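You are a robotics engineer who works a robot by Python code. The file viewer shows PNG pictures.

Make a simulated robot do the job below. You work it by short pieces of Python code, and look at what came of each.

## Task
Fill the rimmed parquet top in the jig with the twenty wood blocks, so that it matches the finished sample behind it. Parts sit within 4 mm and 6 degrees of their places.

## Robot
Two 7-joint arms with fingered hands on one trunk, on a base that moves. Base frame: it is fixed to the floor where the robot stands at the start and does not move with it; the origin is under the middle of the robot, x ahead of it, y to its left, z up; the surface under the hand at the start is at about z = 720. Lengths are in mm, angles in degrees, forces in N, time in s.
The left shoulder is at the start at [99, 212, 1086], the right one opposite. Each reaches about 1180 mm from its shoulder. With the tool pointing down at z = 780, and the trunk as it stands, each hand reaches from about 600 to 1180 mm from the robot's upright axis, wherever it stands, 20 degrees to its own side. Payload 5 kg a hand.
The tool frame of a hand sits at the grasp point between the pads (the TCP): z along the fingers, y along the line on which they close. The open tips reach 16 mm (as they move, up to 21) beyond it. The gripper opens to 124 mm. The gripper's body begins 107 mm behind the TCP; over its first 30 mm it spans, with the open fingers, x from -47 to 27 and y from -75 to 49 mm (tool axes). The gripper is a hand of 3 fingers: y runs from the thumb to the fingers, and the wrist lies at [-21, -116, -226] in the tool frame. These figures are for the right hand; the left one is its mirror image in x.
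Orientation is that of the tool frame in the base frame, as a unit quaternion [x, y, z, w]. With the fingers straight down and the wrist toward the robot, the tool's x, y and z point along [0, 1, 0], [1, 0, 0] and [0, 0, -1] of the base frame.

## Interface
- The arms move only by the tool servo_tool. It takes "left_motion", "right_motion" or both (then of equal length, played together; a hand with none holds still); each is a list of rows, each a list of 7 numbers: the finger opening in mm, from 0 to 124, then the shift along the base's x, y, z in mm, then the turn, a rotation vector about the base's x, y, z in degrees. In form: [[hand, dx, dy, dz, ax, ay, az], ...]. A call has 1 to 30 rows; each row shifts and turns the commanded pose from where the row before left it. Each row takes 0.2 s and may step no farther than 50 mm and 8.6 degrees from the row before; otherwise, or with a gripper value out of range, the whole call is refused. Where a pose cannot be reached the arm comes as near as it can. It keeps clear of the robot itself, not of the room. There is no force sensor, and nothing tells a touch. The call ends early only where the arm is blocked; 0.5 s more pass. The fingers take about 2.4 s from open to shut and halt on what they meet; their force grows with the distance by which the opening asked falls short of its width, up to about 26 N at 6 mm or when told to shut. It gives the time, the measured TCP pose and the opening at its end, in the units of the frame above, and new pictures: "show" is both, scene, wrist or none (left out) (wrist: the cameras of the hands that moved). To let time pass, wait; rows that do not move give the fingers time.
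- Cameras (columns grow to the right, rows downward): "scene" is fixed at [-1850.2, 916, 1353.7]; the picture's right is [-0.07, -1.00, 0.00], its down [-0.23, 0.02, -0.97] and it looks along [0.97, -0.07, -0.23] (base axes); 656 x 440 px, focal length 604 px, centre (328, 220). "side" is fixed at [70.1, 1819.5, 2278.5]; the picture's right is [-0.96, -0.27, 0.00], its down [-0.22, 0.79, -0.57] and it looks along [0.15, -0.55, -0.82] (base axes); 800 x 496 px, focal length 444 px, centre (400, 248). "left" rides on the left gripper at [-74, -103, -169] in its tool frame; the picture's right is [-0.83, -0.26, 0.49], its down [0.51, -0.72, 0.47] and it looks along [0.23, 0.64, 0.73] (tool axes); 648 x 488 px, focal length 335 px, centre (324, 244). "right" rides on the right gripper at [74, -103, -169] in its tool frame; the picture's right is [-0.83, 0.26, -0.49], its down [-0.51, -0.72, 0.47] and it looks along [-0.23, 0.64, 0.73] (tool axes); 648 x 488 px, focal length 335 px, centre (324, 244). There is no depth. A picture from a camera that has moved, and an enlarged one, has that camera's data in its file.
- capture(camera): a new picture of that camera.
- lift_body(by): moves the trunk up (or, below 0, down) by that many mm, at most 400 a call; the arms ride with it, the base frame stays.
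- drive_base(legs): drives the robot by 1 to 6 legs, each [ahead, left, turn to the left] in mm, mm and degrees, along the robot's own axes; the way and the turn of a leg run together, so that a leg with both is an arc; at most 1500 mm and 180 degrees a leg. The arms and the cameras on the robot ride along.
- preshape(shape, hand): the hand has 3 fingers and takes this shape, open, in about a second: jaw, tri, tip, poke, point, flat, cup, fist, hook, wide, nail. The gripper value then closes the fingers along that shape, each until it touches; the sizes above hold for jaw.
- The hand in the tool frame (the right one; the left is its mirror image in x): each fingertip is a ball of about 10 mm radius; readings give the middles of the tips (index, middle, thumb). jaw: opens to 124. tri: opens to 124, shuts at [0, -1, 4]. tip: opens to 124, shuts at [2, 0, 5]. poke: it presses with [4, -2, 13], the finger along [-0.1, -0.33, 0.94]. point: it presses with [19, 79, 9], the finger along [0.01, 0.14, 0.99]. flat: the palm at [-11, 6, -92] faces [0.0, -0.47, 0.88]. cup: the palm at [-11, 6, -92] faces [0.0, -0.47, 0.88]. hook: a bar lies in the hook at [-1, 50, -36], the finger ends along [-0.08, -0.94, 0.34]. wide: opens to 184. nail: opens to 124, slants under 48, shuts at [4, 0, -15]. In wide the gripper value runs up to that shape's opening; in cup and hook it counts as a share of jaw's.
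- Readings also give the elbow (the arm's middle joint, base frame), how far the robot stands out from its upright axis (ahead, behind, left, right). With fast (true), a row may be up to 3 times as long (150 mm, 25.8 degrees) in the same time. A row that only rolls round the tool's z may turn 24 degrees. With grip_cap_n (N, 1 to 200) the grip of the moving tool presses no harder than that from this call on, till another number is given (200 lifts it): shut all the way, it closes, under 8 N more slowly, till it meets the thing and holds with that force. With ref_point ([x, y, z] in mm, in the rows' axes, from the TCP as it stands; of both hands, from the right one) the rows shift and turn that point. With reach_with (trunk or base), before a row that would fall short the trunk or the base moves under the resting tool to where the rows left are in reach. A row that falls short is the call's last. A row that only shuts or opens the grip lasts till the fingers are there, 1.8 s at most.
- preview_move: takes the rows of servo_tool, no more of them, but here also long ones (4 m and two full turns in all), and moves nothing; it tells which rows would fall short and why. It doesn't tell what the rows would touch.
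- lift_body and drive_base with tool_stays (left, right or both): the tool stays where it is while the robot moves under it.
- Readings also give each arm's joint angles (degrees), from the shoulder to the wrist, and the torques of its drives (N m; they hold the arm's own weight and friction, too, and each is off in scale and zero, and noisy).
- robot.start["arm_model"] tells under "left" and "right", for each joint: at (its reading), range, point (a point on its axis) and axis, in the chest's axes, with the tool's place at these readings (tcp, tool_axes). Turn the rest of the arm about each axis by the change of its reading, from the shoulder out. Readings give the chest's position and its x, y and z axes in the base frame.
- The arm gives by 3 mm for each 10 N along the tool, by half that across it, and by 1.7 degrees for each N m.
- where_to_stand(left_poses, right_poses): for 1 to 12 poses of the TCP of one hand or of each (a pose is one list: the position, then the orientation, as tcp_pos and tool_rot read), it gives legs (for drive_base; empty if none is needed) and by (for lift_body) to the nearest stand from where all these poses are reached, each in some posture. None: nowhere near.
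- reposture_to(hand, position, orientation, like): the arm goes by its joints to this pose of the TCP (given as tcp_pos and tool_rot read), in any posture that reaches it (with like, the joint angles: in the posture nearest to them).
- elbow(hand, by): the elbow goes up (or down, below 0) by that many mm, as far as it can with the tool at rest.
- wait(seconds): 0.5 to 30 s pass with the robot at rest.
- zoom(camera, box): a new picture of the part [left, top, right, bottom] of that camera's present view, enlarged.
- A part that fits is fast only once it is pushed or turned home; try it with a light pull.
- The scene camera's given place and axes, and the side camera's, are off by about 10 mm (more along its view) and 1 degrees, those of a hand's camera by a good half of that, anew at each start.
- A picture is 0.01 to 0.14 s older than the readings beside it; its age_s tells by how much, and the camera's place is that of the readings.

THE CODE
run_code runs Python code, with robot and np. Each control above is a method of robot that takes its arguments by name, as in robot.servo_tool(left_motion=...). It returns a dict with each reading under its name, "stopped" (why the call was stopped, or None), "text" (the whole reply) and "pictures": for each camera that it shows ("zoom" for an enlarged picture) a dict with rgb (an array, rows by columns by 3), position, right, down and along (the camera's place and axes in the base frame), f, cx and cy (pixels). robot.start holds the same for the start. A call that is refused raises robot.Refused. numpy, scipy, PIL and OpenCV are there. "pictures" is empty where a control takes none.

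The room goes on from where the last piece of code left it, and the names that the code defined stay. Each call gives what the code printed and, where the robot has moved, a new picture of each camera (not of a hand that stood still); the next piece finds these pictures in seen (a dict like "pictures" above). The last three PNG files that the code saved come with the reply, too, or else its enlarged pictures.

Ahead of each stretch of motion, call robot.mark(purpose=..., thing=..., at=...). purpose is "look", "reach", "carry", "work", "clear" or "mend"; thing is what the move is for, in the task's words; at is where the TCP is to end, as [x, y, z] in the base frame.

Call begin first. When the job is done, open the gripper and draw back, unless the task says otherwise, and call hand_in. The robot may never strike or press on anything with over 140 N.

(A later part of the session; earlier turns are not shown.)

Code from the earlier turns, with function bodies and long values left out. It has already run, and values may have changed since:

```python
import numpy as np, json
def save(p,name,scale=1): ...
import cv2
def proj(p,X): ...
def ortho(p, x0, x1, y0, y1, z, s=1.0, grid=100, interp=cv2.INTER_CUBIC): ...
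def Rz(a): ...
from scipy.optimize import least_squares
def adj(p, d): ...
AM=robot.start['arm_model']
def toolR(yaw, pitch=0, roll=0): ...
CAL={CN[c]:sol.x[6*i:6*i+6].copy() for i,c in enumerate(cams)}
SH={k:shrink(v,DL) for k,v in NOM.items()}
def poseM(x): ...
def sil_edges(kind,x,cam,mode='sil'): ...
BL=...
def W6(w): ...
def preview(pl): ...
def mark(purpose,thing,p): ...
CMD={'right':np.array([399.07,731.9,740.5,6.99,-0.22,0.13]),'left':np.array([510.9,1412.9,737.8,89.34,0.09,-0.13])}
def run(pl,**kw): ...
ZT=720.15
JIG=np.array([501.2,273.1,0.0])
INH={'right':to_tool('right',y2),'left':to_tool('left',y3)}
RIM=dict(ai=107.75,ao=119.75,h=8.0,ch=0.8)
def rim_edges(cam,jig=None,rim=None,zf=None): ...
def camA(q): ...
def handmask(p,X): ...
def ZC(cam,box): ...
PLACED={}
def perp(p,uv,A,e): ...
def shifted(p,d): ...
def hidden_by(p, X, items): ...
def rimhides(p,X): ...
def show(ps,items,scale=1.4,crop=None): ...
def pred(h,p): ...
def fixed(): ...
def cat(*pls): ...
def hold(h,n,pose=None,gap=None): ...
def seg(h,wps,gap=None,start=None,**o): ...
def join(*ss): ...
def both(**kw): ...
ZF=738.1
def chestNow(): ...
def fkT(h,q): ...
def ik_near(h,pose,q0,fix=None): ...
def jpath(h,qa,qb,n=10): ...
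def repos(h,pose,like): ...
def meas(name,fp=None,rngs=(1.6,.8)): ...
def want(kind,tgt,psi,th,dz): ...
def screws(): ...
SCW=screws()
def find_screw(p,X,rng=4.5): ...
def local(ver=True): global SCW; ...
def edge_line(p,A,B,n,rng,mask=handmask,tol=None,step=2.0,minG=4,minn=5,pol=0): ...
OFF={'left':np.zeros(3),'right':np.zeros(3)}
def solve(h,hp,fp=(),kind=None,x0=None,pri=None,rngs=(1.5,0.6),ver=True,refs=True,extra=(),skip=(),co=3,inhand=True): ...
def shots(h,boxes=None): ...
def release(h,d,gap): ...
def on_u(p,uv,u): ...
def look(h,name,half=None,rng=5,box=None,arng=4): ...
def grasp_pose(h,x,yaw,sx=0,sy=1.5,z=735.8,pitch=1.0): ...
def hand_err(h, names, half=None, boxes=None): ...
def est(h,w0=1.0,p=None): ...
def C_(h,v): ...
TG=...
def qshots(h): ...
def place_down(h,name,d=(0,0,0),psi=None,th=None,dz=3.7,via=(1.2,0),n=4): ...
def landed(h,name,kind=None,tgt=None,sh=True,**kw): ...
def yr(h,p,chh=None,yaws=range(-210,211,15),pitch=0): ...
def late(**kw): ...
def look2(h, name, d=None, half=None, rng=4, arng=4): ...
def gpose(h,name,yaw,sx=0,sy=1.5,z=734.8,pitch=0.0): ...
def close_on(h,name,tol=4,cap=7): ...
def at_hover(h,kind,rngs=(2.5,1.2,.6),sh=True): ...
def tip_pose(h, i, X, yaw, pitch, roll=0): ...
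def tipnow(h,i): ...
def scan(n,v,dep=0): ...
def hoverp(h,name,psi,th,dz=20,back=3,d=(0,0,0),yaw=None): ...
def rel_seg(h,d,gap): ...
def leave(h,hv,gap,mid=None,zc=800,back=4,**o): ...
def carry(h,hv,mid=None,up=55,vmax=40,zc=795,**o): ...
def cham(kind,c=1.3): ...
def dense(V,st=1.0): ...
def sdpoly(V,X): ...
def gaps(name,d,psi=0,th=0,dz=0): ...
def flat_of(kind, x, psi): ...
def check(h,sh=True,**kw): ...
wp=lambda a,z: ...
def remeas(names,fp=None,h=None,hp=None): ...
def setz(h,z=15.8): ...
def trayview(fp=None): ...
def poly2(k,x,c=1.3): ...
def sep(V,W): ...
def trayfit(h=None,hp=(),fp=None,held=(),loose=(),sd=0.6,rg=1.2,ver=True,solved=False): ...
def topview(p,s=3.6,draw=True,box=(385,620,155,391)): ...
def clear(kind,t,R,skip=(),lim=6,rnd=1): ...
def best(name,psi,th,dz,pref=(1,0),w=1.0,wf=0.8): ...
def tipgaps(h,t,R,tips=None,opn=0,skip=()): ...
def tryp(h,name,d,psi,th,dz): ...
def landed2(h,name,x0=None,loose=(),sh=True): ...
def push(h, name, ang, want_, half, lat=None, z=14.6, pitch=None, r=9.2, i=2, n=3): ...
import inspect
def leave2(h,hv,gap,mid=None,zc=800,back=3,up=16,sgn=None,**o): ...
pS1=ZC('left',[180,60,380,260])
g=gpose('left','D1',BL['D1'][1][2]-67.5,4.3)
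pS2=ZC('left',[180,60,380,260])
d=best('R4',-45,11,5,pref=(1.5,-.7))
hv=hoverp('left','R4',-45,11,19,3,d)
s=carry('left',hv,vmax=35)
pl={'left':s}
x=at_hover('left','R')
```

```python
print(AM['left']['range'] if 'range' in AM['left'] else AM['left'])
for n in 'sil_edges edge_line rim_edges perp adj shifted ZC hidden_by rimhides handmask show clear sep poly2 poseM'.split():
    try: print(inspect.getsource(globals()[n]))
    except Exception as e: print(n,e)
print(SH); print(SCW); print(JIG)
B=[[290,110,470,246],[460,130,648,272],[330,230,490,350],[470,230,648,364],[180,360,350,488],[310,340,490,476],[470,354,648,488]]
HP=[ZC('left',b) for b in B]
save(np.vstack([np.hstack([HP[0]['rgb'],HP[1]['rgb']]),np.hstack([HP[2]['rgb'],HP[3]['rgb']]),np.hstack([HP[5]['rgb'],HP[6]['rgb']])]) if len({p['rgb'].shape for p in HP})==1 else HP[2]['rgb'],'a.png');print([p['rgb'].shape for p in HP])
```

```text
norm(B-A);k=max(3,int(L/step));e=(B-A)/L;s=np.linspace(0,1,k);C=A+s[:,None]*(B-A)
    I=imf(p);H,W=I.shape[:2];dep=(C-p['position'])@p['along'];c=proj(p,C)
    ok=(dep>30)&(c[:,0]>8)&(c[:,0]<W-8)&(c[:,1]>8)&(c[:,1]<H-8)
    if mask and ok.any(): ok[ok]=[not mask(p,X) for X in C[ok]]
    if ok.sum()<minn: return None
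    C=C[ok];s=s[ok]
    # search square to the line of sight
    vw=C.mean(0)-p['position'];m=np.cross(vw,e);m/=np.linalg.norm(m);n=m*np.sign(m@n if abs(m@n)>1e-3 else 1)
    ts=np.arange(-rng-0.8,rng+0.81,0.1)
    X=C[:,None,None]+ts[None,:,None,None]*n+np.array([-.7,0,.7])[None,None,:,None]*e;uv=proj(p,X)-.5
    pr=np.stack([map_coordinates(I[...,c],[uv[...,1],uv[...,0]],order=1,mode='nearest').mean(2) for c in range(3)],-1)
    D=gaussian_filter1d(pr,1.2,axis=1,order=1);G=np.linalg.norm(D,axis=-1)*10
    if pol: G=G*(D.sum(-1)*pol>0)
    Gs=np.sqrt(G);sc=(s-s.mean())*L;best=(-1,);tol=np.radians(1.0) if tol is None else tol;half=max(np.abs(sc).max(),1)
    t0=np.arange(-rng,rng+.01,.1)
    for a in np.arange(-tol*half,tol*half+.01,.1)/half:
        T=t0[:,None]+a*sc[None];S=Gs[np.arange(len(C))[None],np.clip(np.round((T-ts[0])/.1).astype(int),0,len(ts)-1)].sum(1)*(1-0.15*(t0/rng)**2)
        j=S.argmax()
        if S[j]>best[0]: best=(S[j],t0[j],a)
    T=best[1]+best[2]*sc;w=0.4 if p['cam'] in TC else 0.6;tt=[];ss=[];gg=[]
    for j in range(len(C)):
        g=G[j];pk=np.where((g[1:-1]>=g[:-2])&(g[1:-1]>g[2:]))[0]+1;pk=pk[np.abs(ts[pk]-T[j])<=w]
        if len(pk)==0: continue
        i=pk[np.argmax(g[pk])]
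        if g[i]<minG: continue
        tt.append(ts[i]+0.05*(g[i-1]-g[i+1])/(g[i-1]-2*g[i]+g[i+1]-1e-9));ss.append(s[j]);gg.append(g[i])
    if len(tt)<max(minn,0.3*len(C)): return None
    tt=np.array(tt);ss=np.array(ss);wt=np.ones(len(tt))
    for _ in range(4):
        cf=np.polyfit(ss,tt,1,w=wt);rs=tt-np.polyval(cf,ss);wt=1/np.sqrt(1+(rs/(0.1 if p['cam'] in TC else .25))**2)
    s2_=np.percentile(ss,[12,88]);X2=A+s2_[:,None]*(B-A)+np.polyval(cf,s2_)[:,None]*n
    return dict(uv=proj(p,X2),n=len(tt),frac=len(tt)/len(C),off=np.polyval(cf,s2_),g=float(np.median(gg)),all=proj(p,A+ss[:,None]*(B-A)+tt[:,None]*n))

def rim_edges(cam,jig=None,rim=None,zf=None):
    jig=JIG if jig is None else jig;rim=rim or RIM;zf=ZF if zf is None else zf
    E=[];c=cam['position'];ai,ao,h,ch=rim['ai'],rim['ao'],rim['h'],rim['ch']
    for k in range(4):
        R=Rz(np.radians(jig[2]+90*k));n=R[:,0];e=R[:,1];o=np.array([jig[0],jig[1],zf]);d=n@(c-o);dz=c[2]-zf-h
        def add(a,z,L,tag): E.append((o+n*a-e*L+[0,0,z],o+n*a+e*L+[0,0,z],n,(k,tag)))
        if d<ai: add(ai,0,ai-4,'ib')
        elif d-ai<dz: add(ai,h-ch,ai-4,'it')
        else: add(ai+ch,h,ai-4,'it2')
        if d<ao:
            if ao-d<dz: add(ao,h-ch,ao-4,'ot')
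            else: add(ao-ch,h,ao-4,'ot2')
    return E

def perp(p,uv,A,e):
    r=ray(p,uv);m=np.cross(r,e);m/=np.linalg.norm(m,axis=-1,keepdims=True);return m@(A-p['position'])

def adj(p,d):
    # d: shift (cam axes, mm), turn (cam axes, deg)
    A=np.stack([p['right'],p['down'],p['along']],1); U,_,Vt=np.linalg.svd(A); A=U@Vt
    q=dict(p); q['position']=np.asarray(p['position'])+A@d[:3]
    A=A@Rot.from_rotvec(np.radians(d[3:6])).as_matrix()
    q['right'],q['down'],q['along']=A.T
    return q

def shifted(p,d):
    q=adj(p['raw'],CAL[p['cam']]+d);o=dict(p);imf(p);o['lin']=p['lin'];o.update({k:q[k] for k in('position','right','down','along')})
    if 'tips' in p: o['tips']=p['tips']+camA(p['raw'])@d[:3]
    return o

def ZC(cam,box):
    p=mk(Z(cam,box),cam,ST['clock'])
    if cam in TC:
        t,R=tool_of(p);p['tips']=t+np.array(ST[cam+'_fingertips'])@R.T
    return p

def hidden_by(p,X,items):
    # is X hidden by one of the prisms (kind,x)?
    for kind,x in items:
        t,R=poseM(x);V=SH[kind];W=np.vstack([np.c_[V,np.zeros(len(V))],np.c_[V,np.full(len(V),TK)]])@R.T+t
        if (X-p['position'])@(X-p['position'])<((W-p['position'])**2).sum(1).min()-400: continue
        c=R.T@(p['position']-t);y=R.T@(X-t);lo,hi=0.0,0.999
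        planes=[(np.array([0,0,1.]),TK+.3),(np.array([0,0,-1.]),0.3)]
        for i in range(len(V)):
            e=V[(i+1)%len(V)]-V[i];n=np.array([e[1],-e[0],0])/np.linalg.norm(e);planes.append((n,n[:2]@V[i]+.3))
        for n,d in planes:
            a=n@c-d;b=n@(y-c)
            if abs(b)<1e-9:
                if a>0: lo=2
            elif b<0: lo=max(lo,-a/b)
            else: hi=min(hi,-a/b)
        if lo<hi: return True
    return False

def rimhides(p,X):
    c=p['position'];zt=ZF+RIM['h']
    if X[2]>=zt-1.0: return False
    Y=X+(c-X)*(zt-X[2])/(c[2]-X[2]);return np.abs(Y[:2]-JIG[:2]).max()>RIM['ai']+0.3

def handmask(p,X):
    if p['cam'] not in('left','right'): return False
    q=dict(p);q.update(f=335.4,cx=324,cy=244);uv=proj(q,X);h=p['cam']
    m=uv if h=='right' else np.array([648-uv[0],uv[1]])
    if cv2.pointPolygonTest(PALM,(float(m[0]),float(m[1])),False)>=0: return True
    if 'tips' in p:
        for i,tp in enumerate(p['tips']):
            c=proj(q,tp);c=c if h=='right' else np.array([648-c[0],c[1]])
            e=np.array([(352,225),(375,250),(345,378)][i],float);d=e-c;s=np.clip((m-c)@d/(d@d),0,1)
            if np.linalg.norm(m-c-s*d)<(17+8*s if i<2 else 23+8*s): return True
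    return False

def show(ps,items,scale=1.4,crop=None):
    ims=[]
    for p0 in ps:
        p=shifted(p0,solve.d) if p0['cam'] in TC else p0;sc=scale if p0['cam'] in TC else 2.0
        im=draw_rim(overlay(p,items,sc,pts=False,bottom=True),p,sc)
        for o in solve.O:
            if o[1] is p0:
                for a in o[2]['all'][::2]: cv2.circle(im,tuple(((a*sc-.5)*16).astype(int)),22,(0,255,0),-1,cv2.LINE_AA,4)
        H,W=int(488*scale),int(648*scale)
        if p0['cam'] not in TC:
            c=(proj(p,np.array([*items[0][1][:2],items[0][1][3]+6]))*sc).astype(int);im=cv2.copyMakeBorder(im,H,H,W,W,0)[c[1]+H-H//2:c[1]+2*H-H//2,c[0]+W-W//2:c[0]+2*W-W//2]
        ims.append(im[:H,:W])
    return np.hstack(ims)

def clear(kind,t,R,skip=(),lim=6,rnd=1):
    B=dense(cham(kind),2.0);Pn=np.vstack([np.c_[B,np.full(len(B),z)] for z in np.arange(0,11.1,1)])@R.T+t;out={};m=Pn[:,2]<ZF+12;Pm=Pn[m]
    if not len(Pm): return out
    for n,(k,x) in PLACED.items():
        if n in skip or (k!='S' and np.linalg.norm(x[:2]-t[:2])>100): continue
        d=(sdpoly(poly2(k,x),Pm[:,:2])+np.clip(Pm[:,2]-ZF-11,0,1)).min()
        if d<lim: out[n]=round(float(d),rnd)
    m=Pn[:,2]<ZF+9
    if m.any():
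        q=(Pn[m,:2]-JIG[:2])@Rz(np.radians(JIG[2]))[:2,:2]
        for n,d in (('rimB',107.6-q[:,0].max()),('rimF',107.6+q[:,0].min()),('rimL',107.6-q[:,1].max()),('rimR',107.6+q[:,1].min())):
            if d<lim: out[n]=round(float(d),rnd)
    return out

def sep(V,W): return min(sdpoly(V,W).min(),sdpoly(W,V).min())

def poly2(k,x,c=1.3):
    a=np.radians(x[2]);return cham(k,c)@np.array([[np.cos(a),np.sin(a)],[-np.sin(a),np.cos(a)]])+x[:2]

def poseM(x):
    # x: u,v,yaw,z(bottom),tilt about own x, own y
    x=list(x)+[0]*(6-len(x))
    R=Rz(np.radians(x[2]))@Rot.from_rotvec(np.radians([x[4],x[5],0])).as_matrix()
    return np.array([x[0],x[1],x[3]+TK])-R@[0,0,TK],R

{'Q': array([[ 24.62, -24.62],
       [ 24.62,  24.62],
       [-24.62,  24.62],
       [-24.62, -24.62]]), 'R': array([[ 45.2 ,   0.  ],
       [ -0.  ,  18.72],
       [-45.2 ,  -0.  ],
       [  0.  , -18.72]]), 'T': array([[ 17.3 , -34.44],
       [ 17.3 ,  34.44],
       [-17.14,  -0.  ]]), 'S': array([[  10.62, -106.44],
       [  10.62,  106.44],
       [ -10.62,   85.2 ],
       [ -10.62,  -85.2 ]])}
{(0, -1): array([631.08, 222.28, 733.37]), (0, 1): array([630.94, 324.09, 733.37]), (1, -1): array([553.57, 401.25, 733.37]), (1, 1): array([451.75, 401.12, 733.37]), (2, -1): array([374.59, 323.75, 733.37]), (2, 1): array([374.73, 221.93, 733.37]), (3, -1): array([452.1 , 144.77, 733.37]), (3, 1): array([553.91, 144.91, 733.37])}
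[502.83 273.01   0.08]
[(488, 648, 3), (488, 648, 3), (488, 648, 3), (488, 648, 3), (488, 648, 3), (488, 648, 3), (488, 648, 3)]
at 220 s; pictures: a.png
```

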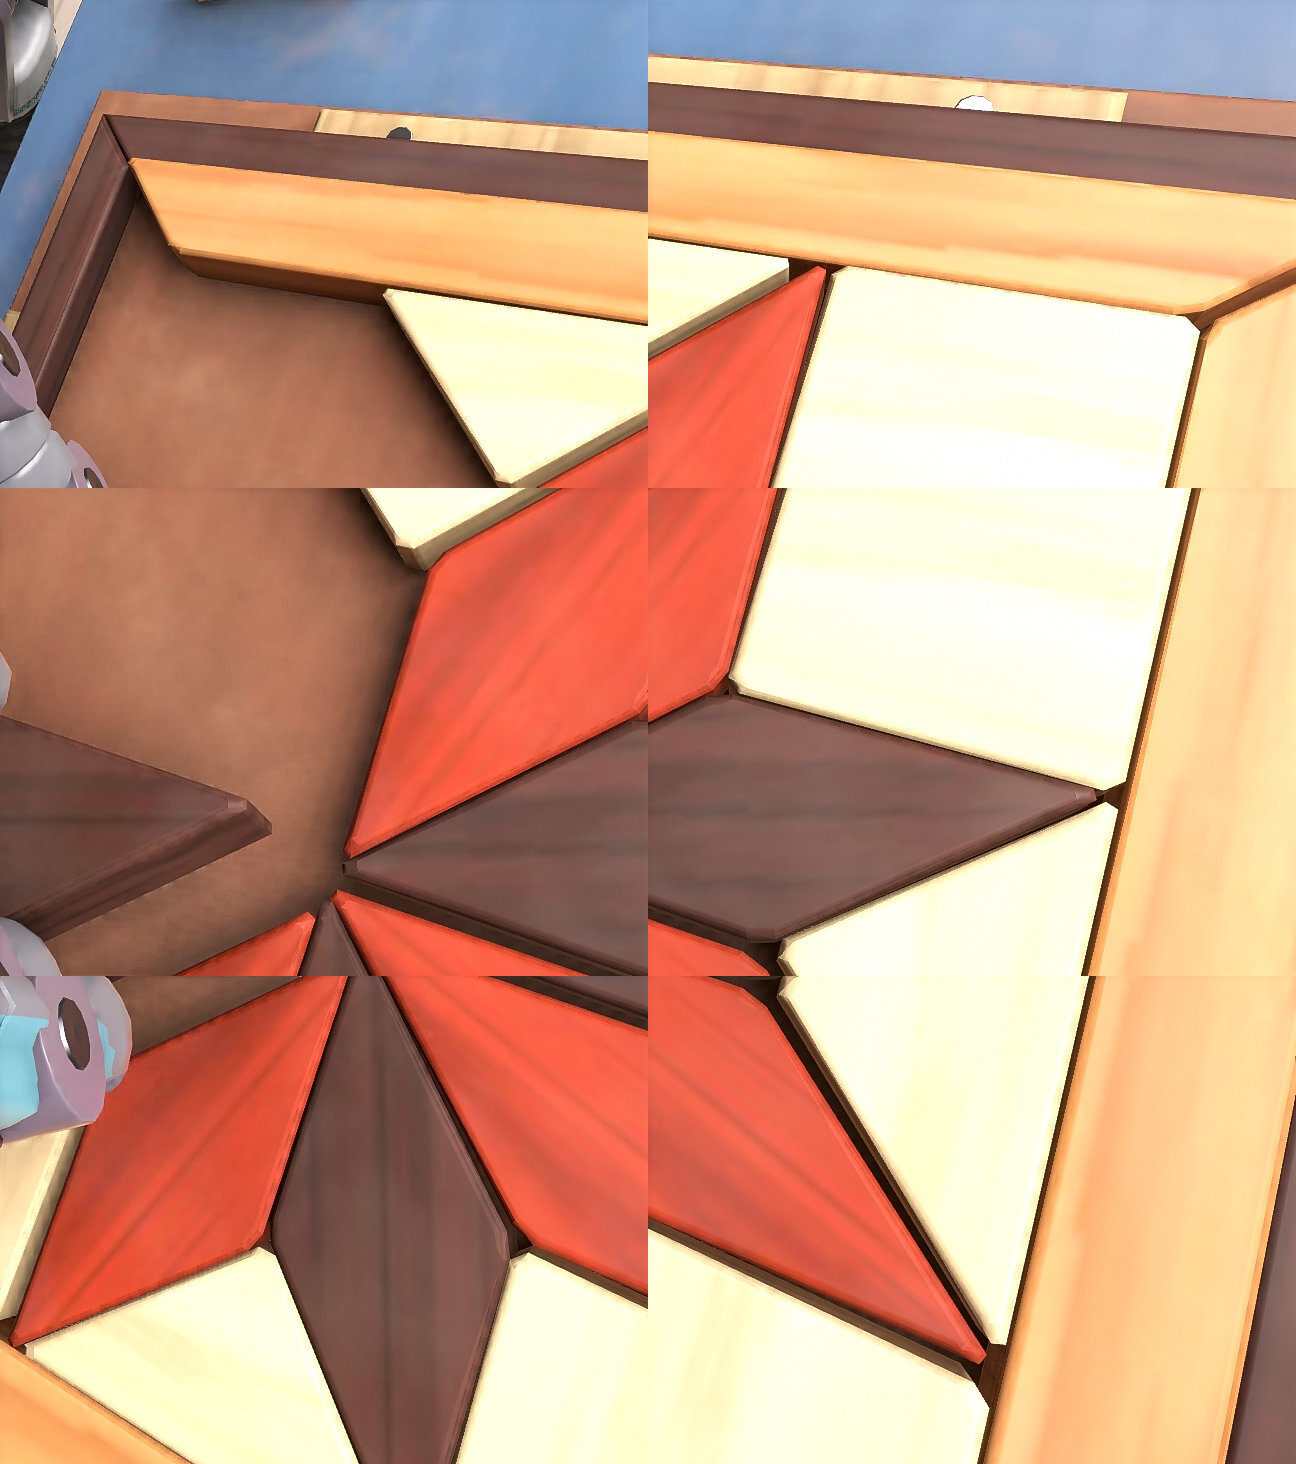

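```python
print(RIM)
def fullfit(h,hp,held=(),sd=0.8,loose=(),rgs=(.9,.5),write=True,fp=()):
    names=list(PLACED);K=[PLACED[n][0] for n in names];X0=np.array([PLACED[n][1][:3] for n in names]);X=X0.copy();d=solve.d.copy()
    Ac=camA(hp[0]['raw']);d0=d.copy();sp=np.array([1.]*3+[.12]*3)
    S=np.array([[2.5,2.5,2.5] if n in loose else [sd,sd,sd*(.3 if k=='S' else 1.3)] for n,k in zip(names,K)])
    pairs=[(i,j) for i in range(len(K)) for j in range(i) if sep(poly2(K[i],X0[i]),poly2(K[j],X0[j]))<5]
    SO=[]
    for p0 in hp:
        for k,Xs in SCW.items():
            o=find_screw(shifted(p0,d),Xs,3.5)
            if o and o[2]>.85: SO.append((p0,Xs,o[0],k))
    for it,rg in enumerate(rgs):
        its=[(k,np.r_[x,ZF,0,0]) for k,x in zip(K,X)];PV=[poly2(k,x,.01) for k,x in zip(K,X)];O=[];RO=[]
        for p0 in hp:
            p=shifted(p0,d);allp=its+list(held)
            for A,B,n,t in rim_edges(p):
                o=edge_line(p,A,B,n,rg,mask=lambda p,Y:handmask(p,Y) or hidden_by(p,Y+n*1.2,allp) or hidden_by(p,Y-n*1.2,allp),tol=np.radians(.4),minn=6,pol=1 if t[1][0]=='o' else -1)
                if o and o['g']>12 and o['frac']>.6: RO.append((p0,o,A,(B-A)/np.linalg.norm(B-A),t))
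            for i,(k,x) in enumerate(its):
                t_,R_=poseM(x);oth=[v for j,v in enumerate(its) if j!=i]+list(held);nb=[PV[j] for j in range(len(K)) if (i,j) in pairs or (j,i) in pairs]
                for a,b,n,e in sil_edges(k,x,p):
                    A,B,nn=t_+R_@a,t_+R_@b,R_@n;M=(A+B)/2+nn*4
                    adjc=np.abs(M[:2]-JIG[:2]).max()>107 or any(sdpoly(V,M[None,:2])[0]<0 for V in nb)
                    if adjc and a[2]<6: continue
                    o=edge_line(p,A,B,nn,rg*(2 if names[i] in loose and it==0 else 1),mask=lambda p,Y:handmask(p,Y) or hidden_by(p,Y,held) or (not adjc and (hidden_by(p,Y+nn*1.0,oth) or rimhides(p,Y))),tol=np.radians(.7 if k=='S' else 2),minn=5,step=2,pol=-1 if adjc else 0)
                    if o and o['g']>12 and o['frac']>.65: O.append((i,p0,o,a,(b-a)/np.linalg.norm(b-a),e,.2 if adjc else .13))
        def parts(y):
            dd=y[:6];Y=y[6:].reshape(-1,3);M=[poseM(np.r_[x,ZF,0,0]) for x in Y];Pc={id(p0):adj(p0['raw'],CAL[h]+dd) for p0 in hp}
            r1=[perp(Pc[id(p0)],o['uv'],M[i][0]+M[i][1]@a,M[i][1]@e) for i,p0,o,a,e,_,s in O]
            r2=[perp(Pc[id(p0)],o['uv'],A,e) for p0,o,A,e,t in RO]
            r3=[(proj(Pc[id(p0)],Xs)-uv)*np.linalg.norm(Xs-p0['position'])/p0['f'] for p0,Xs,uv,k in SO]
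            return dd,Y,r1,r2,r3
        def f(y):
            dd,Y,r1,r2,r3=parts(y);PV=[poly2(k,x) for k,x in zip(K,Y)]
            r=[q/o[6] for q,o in zip(r1,O)]+[q/.1 for q in r2]+[q/.15 for q in r3]
            r=[np.sign(q)*np.sqrt(2*1.5**2*(np.sqrt(1+(q/1.5)**2)-1)) for q in r]
            r+=[((Y-X0)/S).ravel(),(dd-d0)/sp,[min(0,sep(PV[i],PV[j])+.05)/.12 for i,j in pairs],[max(0,np.abs((V-JIG[:2])@Rz(np.radians(JIG[2]))[:2,:2]).max()-107.8)/.15 for V in PV]]
            return np.concatenate(r)
        s=least_squares(f,np.r_[d,X.ravel()],max_nfev=10);d=s.x[:6];X=s.x[6:].reshape(-1,3)
    dd,Y,r1,r2,r3=parts(s.x);sdv=np.sqrt(np.diag(np.linalg.inv(s.jac.T@s.jac)))[6:].reshape(-1,3)
    print('cam',(d-d0).round(2),'rim',[(o[4],q.round(1).tolist()) for o,q in zip(RO,r2)],'screws',[q.round(1).tolist() for q in r3])
    for i,n in enumerate(names):
        if write: PLACED[n]=(K[i],np.r_[X[i],ZF,0,0])
        e=X[i]-TG[n][1][:3];e[2]=(e[2]+45)%90-45
        print(f'{n:12s} off',e.round(1),'|%.1f|'%np.hypot(*e[:2]),'sd',sdv[i,:2].round(1),'moved',(X[i]-X0[i]).round(1),' '.join(f"{o[5]}:{np.abs(q).max():.1f}" for o,q in zip(O,r1) if o[0]==i))
    fullfit.d=d;fullfit.O=O;fullfit.X=dict(zip(names,X))
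held=[('R',x)];P0=dict(PLACED)
fullfit('left',HP,held,write=False)
q=shifted(ZC('left',[170,100,648,460]),fullfit.d);save(topview(q,4.2),'a.png')
```

```text
{'ai': np.float64(107.344376913176), 'ao': np.float64(120.36193446280232), 'h': np.float64(9.054404120521166), 'ch': np.float64(1.4911432054339464)}
cam [-0.75  0.21  0.25  0.04  0.09 -0.05] rim [((1, 'ot'), [-0.0, 0.0]), ((2, 'ib'), [0.1, 0.2]), ((2, 'ot'), [-0.1, -0.1]), ((1, 'ot'), [-0.1, -0.0]), ((2, 'ot'), [-0.0, -0.0]), ((3, 'ot'), [-0.0, -0.0])] screws []
Q45          off [1.4 1.3 0. ] |1.9| sd [0.1 0.2] moved [-0.4 -0.  -0. ] 0:0.2 1:0.0 2:0.4 0:0.2 2:0.2
T0           off [1.2 1.9 0.2] |2.3| sd [0.1 0.3] moved [-0.6  0.   0.3] 0:0.1 1:0.3 0:0.1
R0           off [0.8 1.4 0.8] |1.6| sd [0.4 0.2] moved [ 0.1 -0.1 -0.1] 1:0.2 0:0.2
Q315         off [1.3 0.1 0.1] |1.3| sd [0.2 0.8] moved [-0.5 -0.   0.1] 2:0.0
T90          off [-1.4  0.7  1.1] |1.5| sd [0.2 0.1] moved [-0.2  0.1 -0.2] 0:0.4 1:0.1 0:0.2 1:0.2
left strip   off [0.3 0.7 0. ] |0.8| sd [0.2 0.1] moved [-0.7  0.3 -0.1] 0:0.0 1:0.2 0:0.0
back strip   off [ 0.6 -0.1 -0. ] |0.7| sd [0.2 0.8] moved [-0.3 -0.  -0. ] 0:0.0
right strip  off [-0.4 -0.7 -0.1] |0.8| sd [0.3 0.1] moved [-0.   0.4 -0.1] 0:0.1 3:0.2
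R1           off [1.8 1.9 1.3] |2.6| sd [0.2 0.2] moved [-0.5 -0.6  0.3] 0:0.0 0:0.0 0:0.0 1:0.0
R7           off [1.5 0.4 1.2] |1.5| sd [0.2 0.2] moved [-0.2 -0.4 -0.8] 1:0.1 2:0.2 1:0.1 1:0.1 2:0.2 3:0.1 0:0.3 3:0.3
T270         off [ 3.7 -1.2 -0.6] |3.9| sd [0.2 0.1] moved [ 1.8  0.8 -0.6] 0:0.1 2:0.1 0:0.1 2:0.3
R6           off [ 2.  -0.3 -0.1] |2.0| sd [0.2 0.3] moved [ 0.3 -0.1  0.1] 2:0.0 3:0.0
R5           off [ 2.5 -2.9 -0.1] |3.8| sd [0.1 0.1] moved [-0.  -0.4  0.2] 2:0.2 3:0.0 2:0.4 3:0.0
Q225         off [ 0.6 -0.4 -1.5] |0.7| sd [0.8 0.2] moved [ 0.   0.1 -0.2] 3:0.0
at 220 s; pictures: a.png
```

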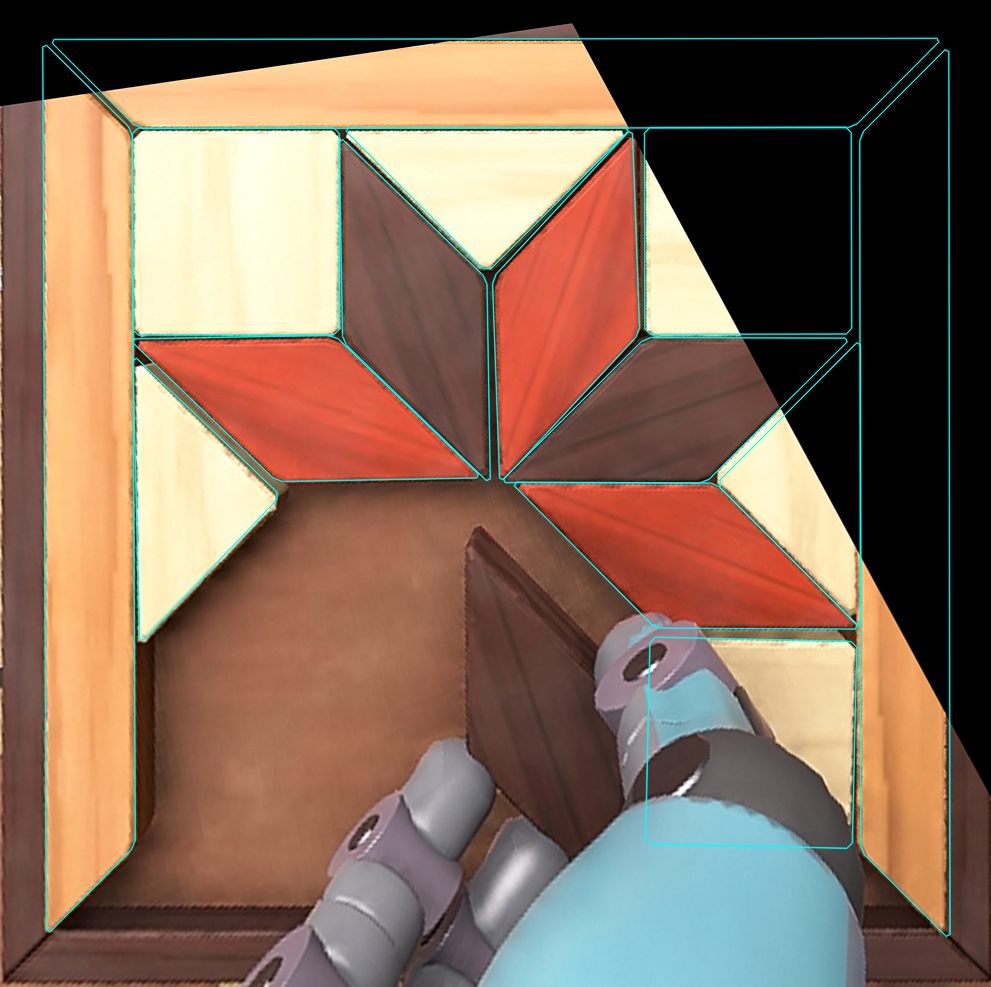

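```python
for n,X in fullfit.X.items(): PLACED[n]=(PLACED[n][0],np.r_[X,ZF,0,0])
xh=at_hover('left','R',sh=False)
d=np.array([1.8,-.1,-.5]);tryp('left','R4',d,-45,10.5,4.8)
s=place_down('left','R4',d,-45,10.5,4.8);print(s[0].round(1))
assert np.abs(s[0][-1]-CMD['left'])[3:].max()<6
mark('carry','dark rhombus block',s[0][-1]);run({'left':s});x,e=check('left');print(INH['left'][0])
```

```text
piece [ 457.05  261.76 -158.06  759.74    8.33    3.12] sd [0.15 0.11 0.16 0.11 0.7  0.22]
   Q45.0 Q45.1 T0.0 T90.1 left strip.0 left strip.2 R1.0:-0.3/0.1 R1.1 R7.1 R5.2:0.3/0.3 2.ot 3.ot right strip.0:0.1/0.2 right strip.3:0.2/-0.1 R5.3:-0.4/-0.4 R5.2:-0.1/0.4 T0.0 back strip.0 R7.1 left.1 left.2 left.1 left.2 side.1 side.2:-0.1/-0.3 scene.0 scene.1:0.3/-0.5 scene.2:0.1/-0.4 scene.3
   tcp-cmd [-0.87  3.07  0.04  0.02  0.13  0.07]
   in hand [-3.72 -2.09 15.6 ]
[ 1.8 -0.1 -0.5] 10.5 4.8 tilt {'R0': 4.3, 'R1': 5.3, 'R7': 3.4, 'R6': 3.0, 'R5': 3.8, 'Q225': 0.8} flat {'R0': 4.0, 'R1': 5.5, 'R7': 2.7, 'R6': 2.3, 'R5': 3.0, 'Q225': 0.8} 
      tips {'index': (1.0, 'floor'), 'middle': (0.6, 'floor'), 'thumb': (1.5, 'R5')} 
      open {'index': (-0.1, 'floor'), 'middle': (-0.5, 'floor'), 'thumb': (2.6, 'R5')}
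[[ 453.   258.2  774.8 -224.3  -11.     0.1]
 [ 453.6  257.1  772.2 -224.2  -11.4    0.1]
 [ 454.8  255.2  767.  -224.2  -12.2   -0.1]
 [ 455.7  253.9  762.5 -224.2  -12.6   -0.2]
 [ 456.1  253.4  760.2 -224.2  -12.6   -0.2]]
left [ 456.37  254.39  761.5  -224.31  -12.54   -0.5 ] err [ 0.23  1.01  1.34 -0.15  0.07 -0.29] gap 29.4 
    q [121.5, -11.5, -94.5, 67.7, 102.5, -104.1, -139.4] elbow [ 401.  628. 1046.] tips [[-9.4, 22.9, 4.9], [15.0, 24.4, 3.9], [0.2, -26.3, 4.0]]
piece [ 460.47  256.83 -158.28  745.31   10.36    4.95] sd [0.19 0.14 0.23 0.15 0.73 0.27]
   Q45.0:0.2/0.2 Q45.1 T0.0 T90.1:0.1/0.2 left strip.2 R1.0:-0.4/-0.0 R1.1 R7.1 R5.2:0.4/0.4 2.ot 3.ot right strip.0:0.0/0.2 right strip.3:0.2/-0.2 R5.3 R1.1 R5.2:0.5/0.3 T0.0 back strip.0 R7.1 left.1 left.2 left.1 left.2 side.1:-0.5/-0.1 side.2:-0.7/-0.5 scene.0 scene.1:0.0/-1.5 scene.2:-0.1/0.5 scene.3:-1.5/0.1
   tcp-cmd [-0.52  2.78 -0.23 -0.22 -0.12 -0.4 ]
   off [ 0.24 -0.1  -0.36  0.07]
   gaps now {'R0': 4.7, 'R7': 3.6, 'R6': 3.3, 'R5': 4.0, 'Q225': 0.8}  flat [ 462.5  254.9 -158.3] {'R0': 3.6, 'R1': 5.7, 'R7': 1.9, 'R6': 1.7, 'R5': 2.2, 'Q225': 0.8}
[-3.77 -2.09 15.26]
at 221 s; pictures: scene, left, side, a.png
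```

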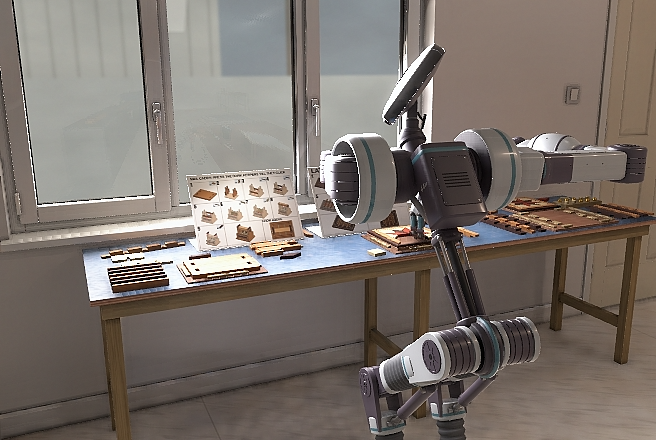

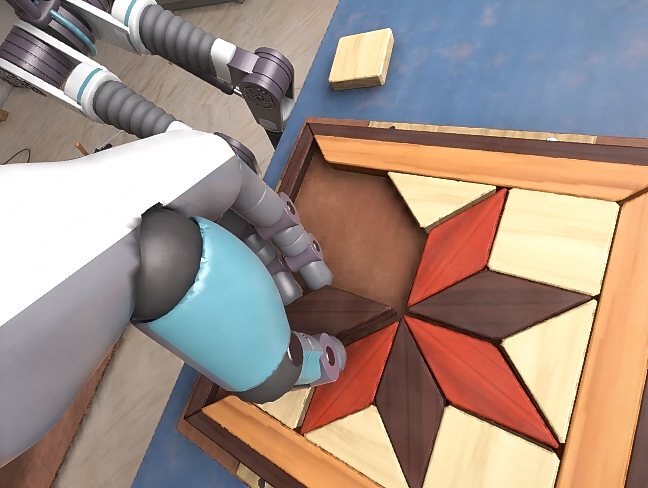

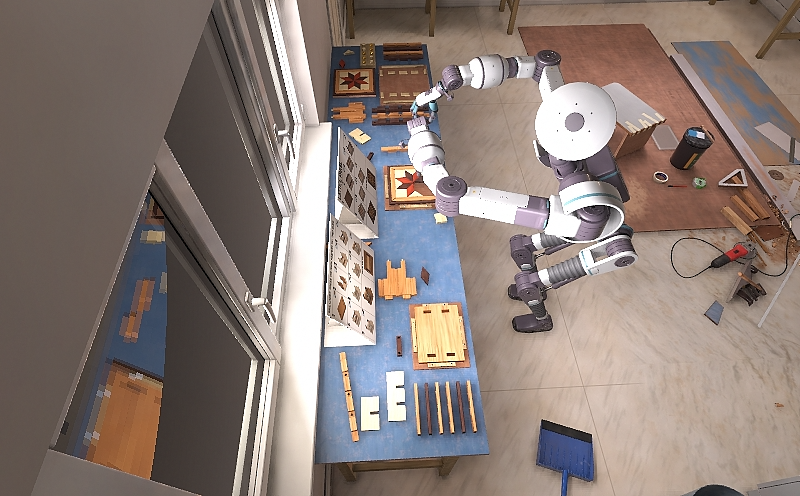

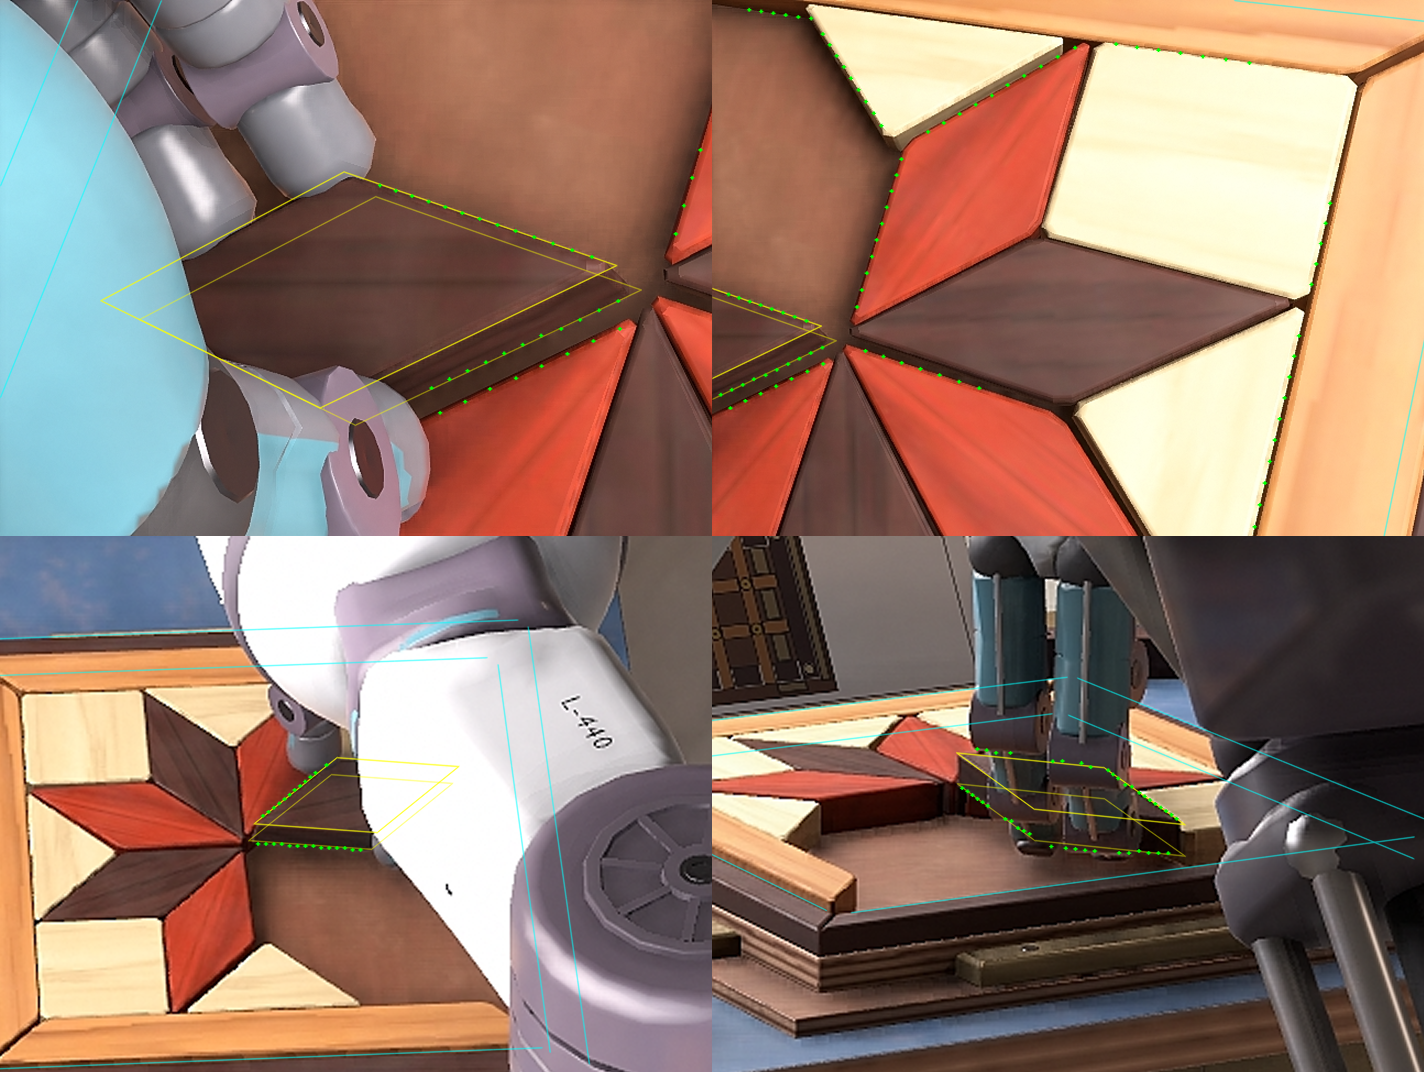

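```python
mark('clear','dark rhombus block',CMD['left'])
release('left',[0,0,0],39)
def landed3(h,name,x0=None,loose=(),B=None):
    k,t=TG[name];PLACED.pop(name,None);hp=(shots(h) if k=='S' else qshots(h));fp=fixed()
    x=solve(h,hp,fp,k,np.r_[(t if x0 is None else x0)[:3],ZF,0,0],pri=[3,3,3,1.5,2,2],co=2.5,inhand=False)
    OFF[h]=solve.tool[0]-CMD[h][:3];PLACED[name]=(k,np.r_[x[:3],ZF,0,0])
    save(np.vstack([show([hp[2],hp[0]],[(k,x,(255,255,0))],1.1),show(fp,[(k,x,(255,255,0))],1.1)]),'a.png')
    fullfit(h,gshots(h),loose=[name,*loose],sd=.5);return x
def gshots(h):
    B=[[290,110,470,246],[460,130,648,272],[280,230,480,380],[470,230,648,364],[140,340,330,483],[310,345,500,488],[470,354,648,488]]
    if h=='right': B=[[648-b[2],b[1],648-b[0],b[3]] for b in B]
    return [ZC(h,b) for b in B]
x=landed3('left','R4',TG['R4'][1]+[2,-.3,0])
```

```text
left [ 456.46  254.36  761.6  -224.31  -12.54   -0.5 ] err [ 0.33  0.98  1.44 -0.15  0.07 -0.29] gap 37.6 
    q [121.5, -11.5, -94.5, 67.7, 102.5, -104.1, -139.4] elbow [ 401.  628. 1046.] tips [[-8.8, 28.5, 5.6], [14.4, 28.7, 5.4], [-0.6, -31.3, 3.3]]
piece [462.34 255.9  202.23 737.6    1.06  -0.2 ] sd [0.17 0.11 0.2  0.1  0.62 0.25]
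   Q45.0 Q45.1 T0.0 T90.1:0.1/0.2 left strip.2 R1.0:-0.4/-0.0 R1.1 R7.1 R5.2 2.ot 3.ot right strip.0 right strip.3:0.3/-0.2 R5.3 R1.1 R5.2 T0.0 back strip.0 R7.1 left.2 left.2 left.3 side.1:0.4/0.1 side.2 scene.0:-0.4/-0.1 scene.1:-0.0/-0.5 scene.2 scene.3
   tcp-cmd [-0.43  2.81 -0.12 -0.21 -0.08 -0.39]
cam [-0.38  0.23 -0.04  0.04  0.08  0.02] rim [((1, 'ot'), [-0.0, 0.0]), ((2, 'ib'), [0.1, 0.1]), ((2, 'ot'), [-0.1, -0.1]), ((1, 'ot'), [-0.1, -0.0]), ((2, 'ot'), [-0.0, -0.0]), ((3, 'ot'), [-0.0, -0.0])] screws []
Q45          off [ 1.4  1.3 -0. ] |1.9| sd [0.1 0.2] moved [-0. -0. -0.] 0:0.1 1:0.0 2:0.4 0:0.1 2:0.1
T0           off [1.1 1.9 0.2] |2.2| sd [0.1 0.3] moved [-0.  -0.1 -0. ] 0:0.1 1:0.3 0:0.1
R0           off [0.8 1.4 0.7] |1.6| sd [0.3 0.2] moved [-0.  -0.  -0.1] 1:0.1 0:0.2
Q315         off [1.2 0.1 0.4] |1.2| sd [0.2 0.5] moved [-0.1 -0.   0.2] 2:0.1 0:0.2
T90          off [-1.2  0.7  1. ] |1.4| sd [0.2 0.1] moved [ 0.1  0.  -0.2] 0:0.3 1:0.1 0:0.2
left strip   off [0.2 0.7 0. ] |0.8| sd [0.2 0.1] moved [-0.1  0.  -0. ] 0:0.0 1:0.2 0:0.0
back strip   off [ 0.6 -0.1 -0. ] |0.6| sd [0.2 0.5] moved [-0. -0. -0.] 0:0.0
right strip  off [-0.4 -0.7 -0.1] |0.8| sd [0.2 0.1] moved [-0.  0. -0.] 0:0.1 3:0.2
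R1           off [1.8 1.8 1.3] |2.5| sd [0.1 0.2] moved [-0.1 -0.1  0. ] 0:0.0 0:0.0 1:0.0
R7           off [1.3 0.4 1.2] |1.4| sd [0.2 0.1] moved [-0.1 -0.1 -0. ] 1:0.1 2:0.1 2:0.3 3:0.1 0:0.3 3:0.1
T270         off [ 3.7 -1.2 -0.5] |3.9| sd [0.2 0.1] moved [ 0.  -0.   0.1] 0:0.1 2:0.1 0:0.3 2:0.3
R6           off [ 1.9 -0.3 -0.1] |1.9| sd [0.1 0.2] moved [-0.1 -0.  -0. ] 2:0.0 2:0.1 3:0.0
R5           off [ 2.5 -3.  -0.2] |3.9| sd [0.2 0.1] moved [-0.  -0.  -0.1] 2:0.1 3:0.0
Q225         off [ 0.6 -0.5 -1.6] |0.8| sd [0.5 0.2] moved [-0.  -0.1 -0. ] 3:0.0
R4           off [ 2.2  0.5 -0.5] |2.3| sd [0.2 0.2] moved [ 0.  -0.1 -0.2] 2:0.0 3:0.0
at 222 s; pictures: scene, left, side, a.png
```

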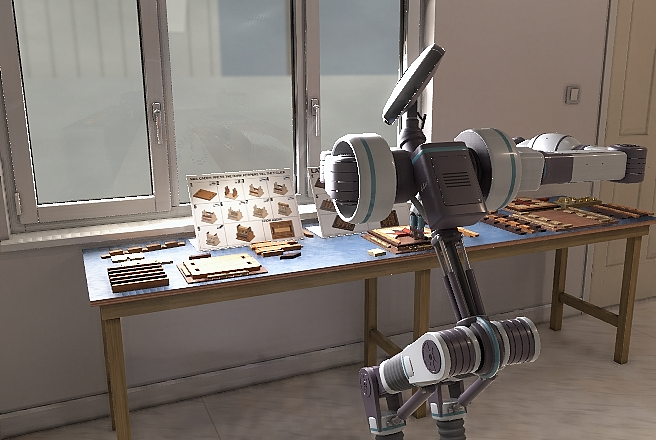

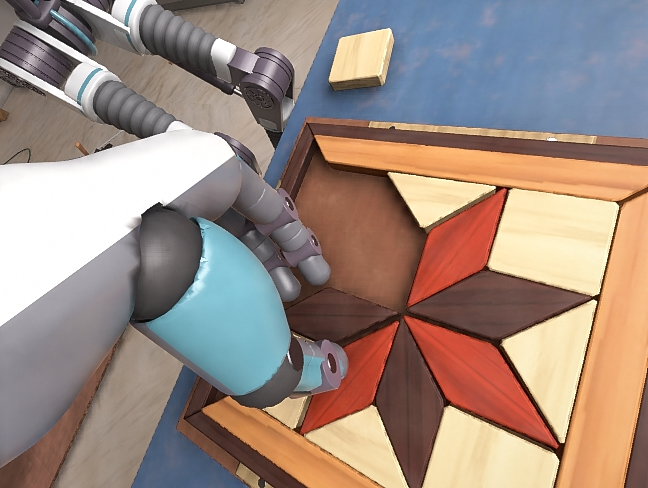

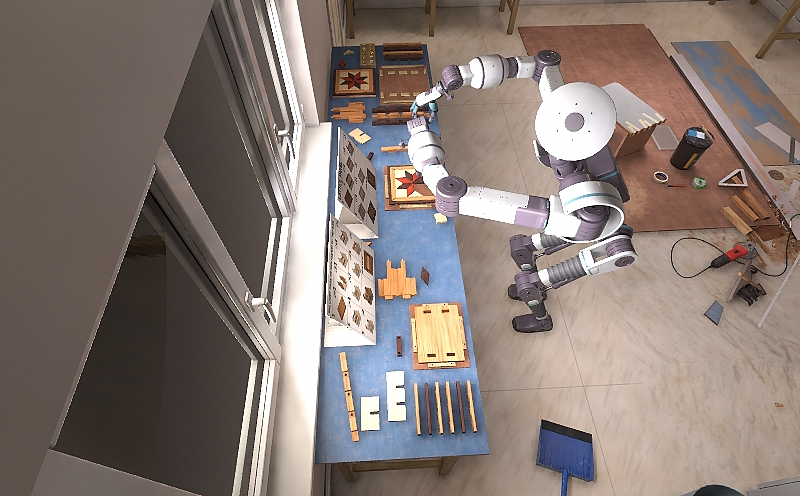

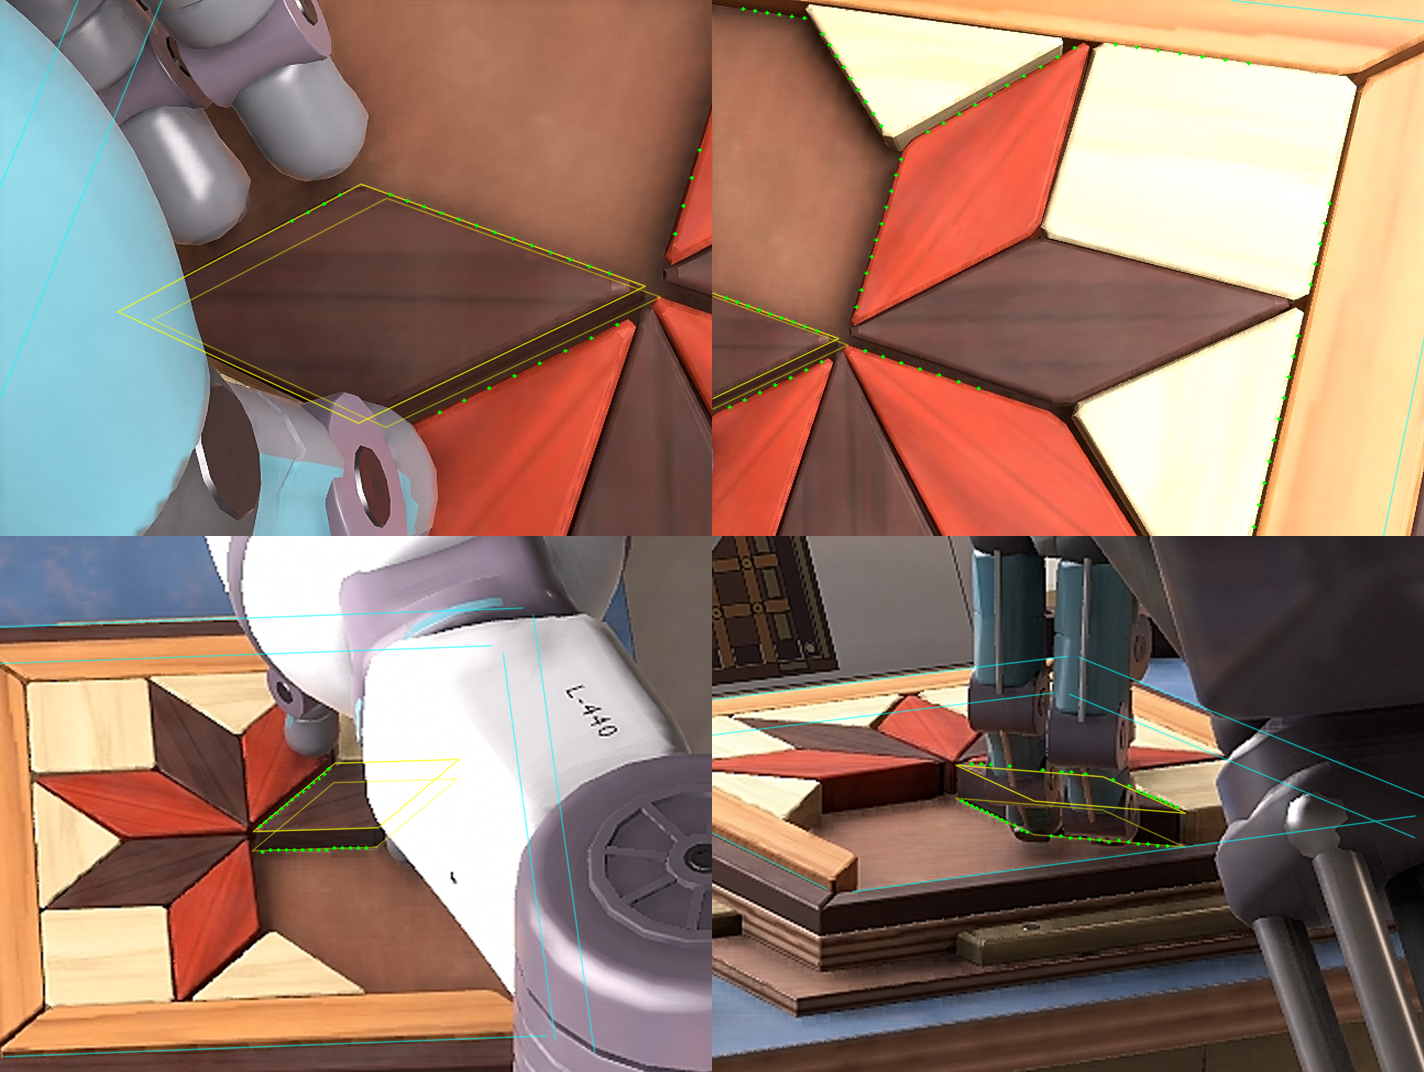

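```python
OFF['left']=np.array([-.5,1.2,.2])
g=gpose('left','D3',-148.3,4.3);hv=g+W6([0,0,32])
s=leave2('left',hv,42,mid=[[462,500,812,-188,-5,0]],zc=800);pl={'left':s};preview(pl);print(s[0].round(0))
p=ZC('side',[370,240,460,310]);im=ortho(p,400,700,660,940,ZT+12,3,50)
R=toolR(-148.3)
for t in ([-8,30.2,0],[15.9,31.3,0],[-1.3,-31.5,0],[0,-46.5,0]):
    c=g[:3]+R@t;cv2.circle(im,(int((940-c[1])*3),int((700-c[0])*3)),30 if t[0] else 3,(0,255,0),1)
save(im,'a.png')
```

```text
15 rows: every row is in reach
left fingertips at the last pose, as now bent (base frame): [[194.0, 865.0, 763.0], [212.0, 849.0, 763.0], [238.0, 905.0, 764.0]]
[[ 456.  253.  760. -224.  -13.   -0.]
 [ 454.  255.  776. -224.  -13.   -0.]
 [ 454.  265.  788. -223.  -12.   -0.]
 [ 455.  293.  801. -219.  -11.   -0.]
 [ 457.  336.  808. -212.  -10.   -0.]
 [ 458.  380.  810. -206.   -9.   -0.]
 [ 460.  424.  811. -199.   -7.   -0.]
 [ 462.  468.  810. -192.   -6.   -0.]
 [ 465.  512.  810. -186.   -5.   -0.]
 [ 469.  556.  809. -179.   -4.   -0.]
 [ 474.  600.  807. -172.   -3.    0.]
 [ 479.  644.  804. -165.   -2.    0.]
 [ 484.  687.  798. -158.   -1.    0.]
 [ 489.  730.  787. -152.   -0.    0.]
 [ 491.  753.  775. -149.   -0.    0.]
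 [ 492.  763.  767. -148.    0.    0.]]
at 222 s; pictures: scene, side, a.png
```

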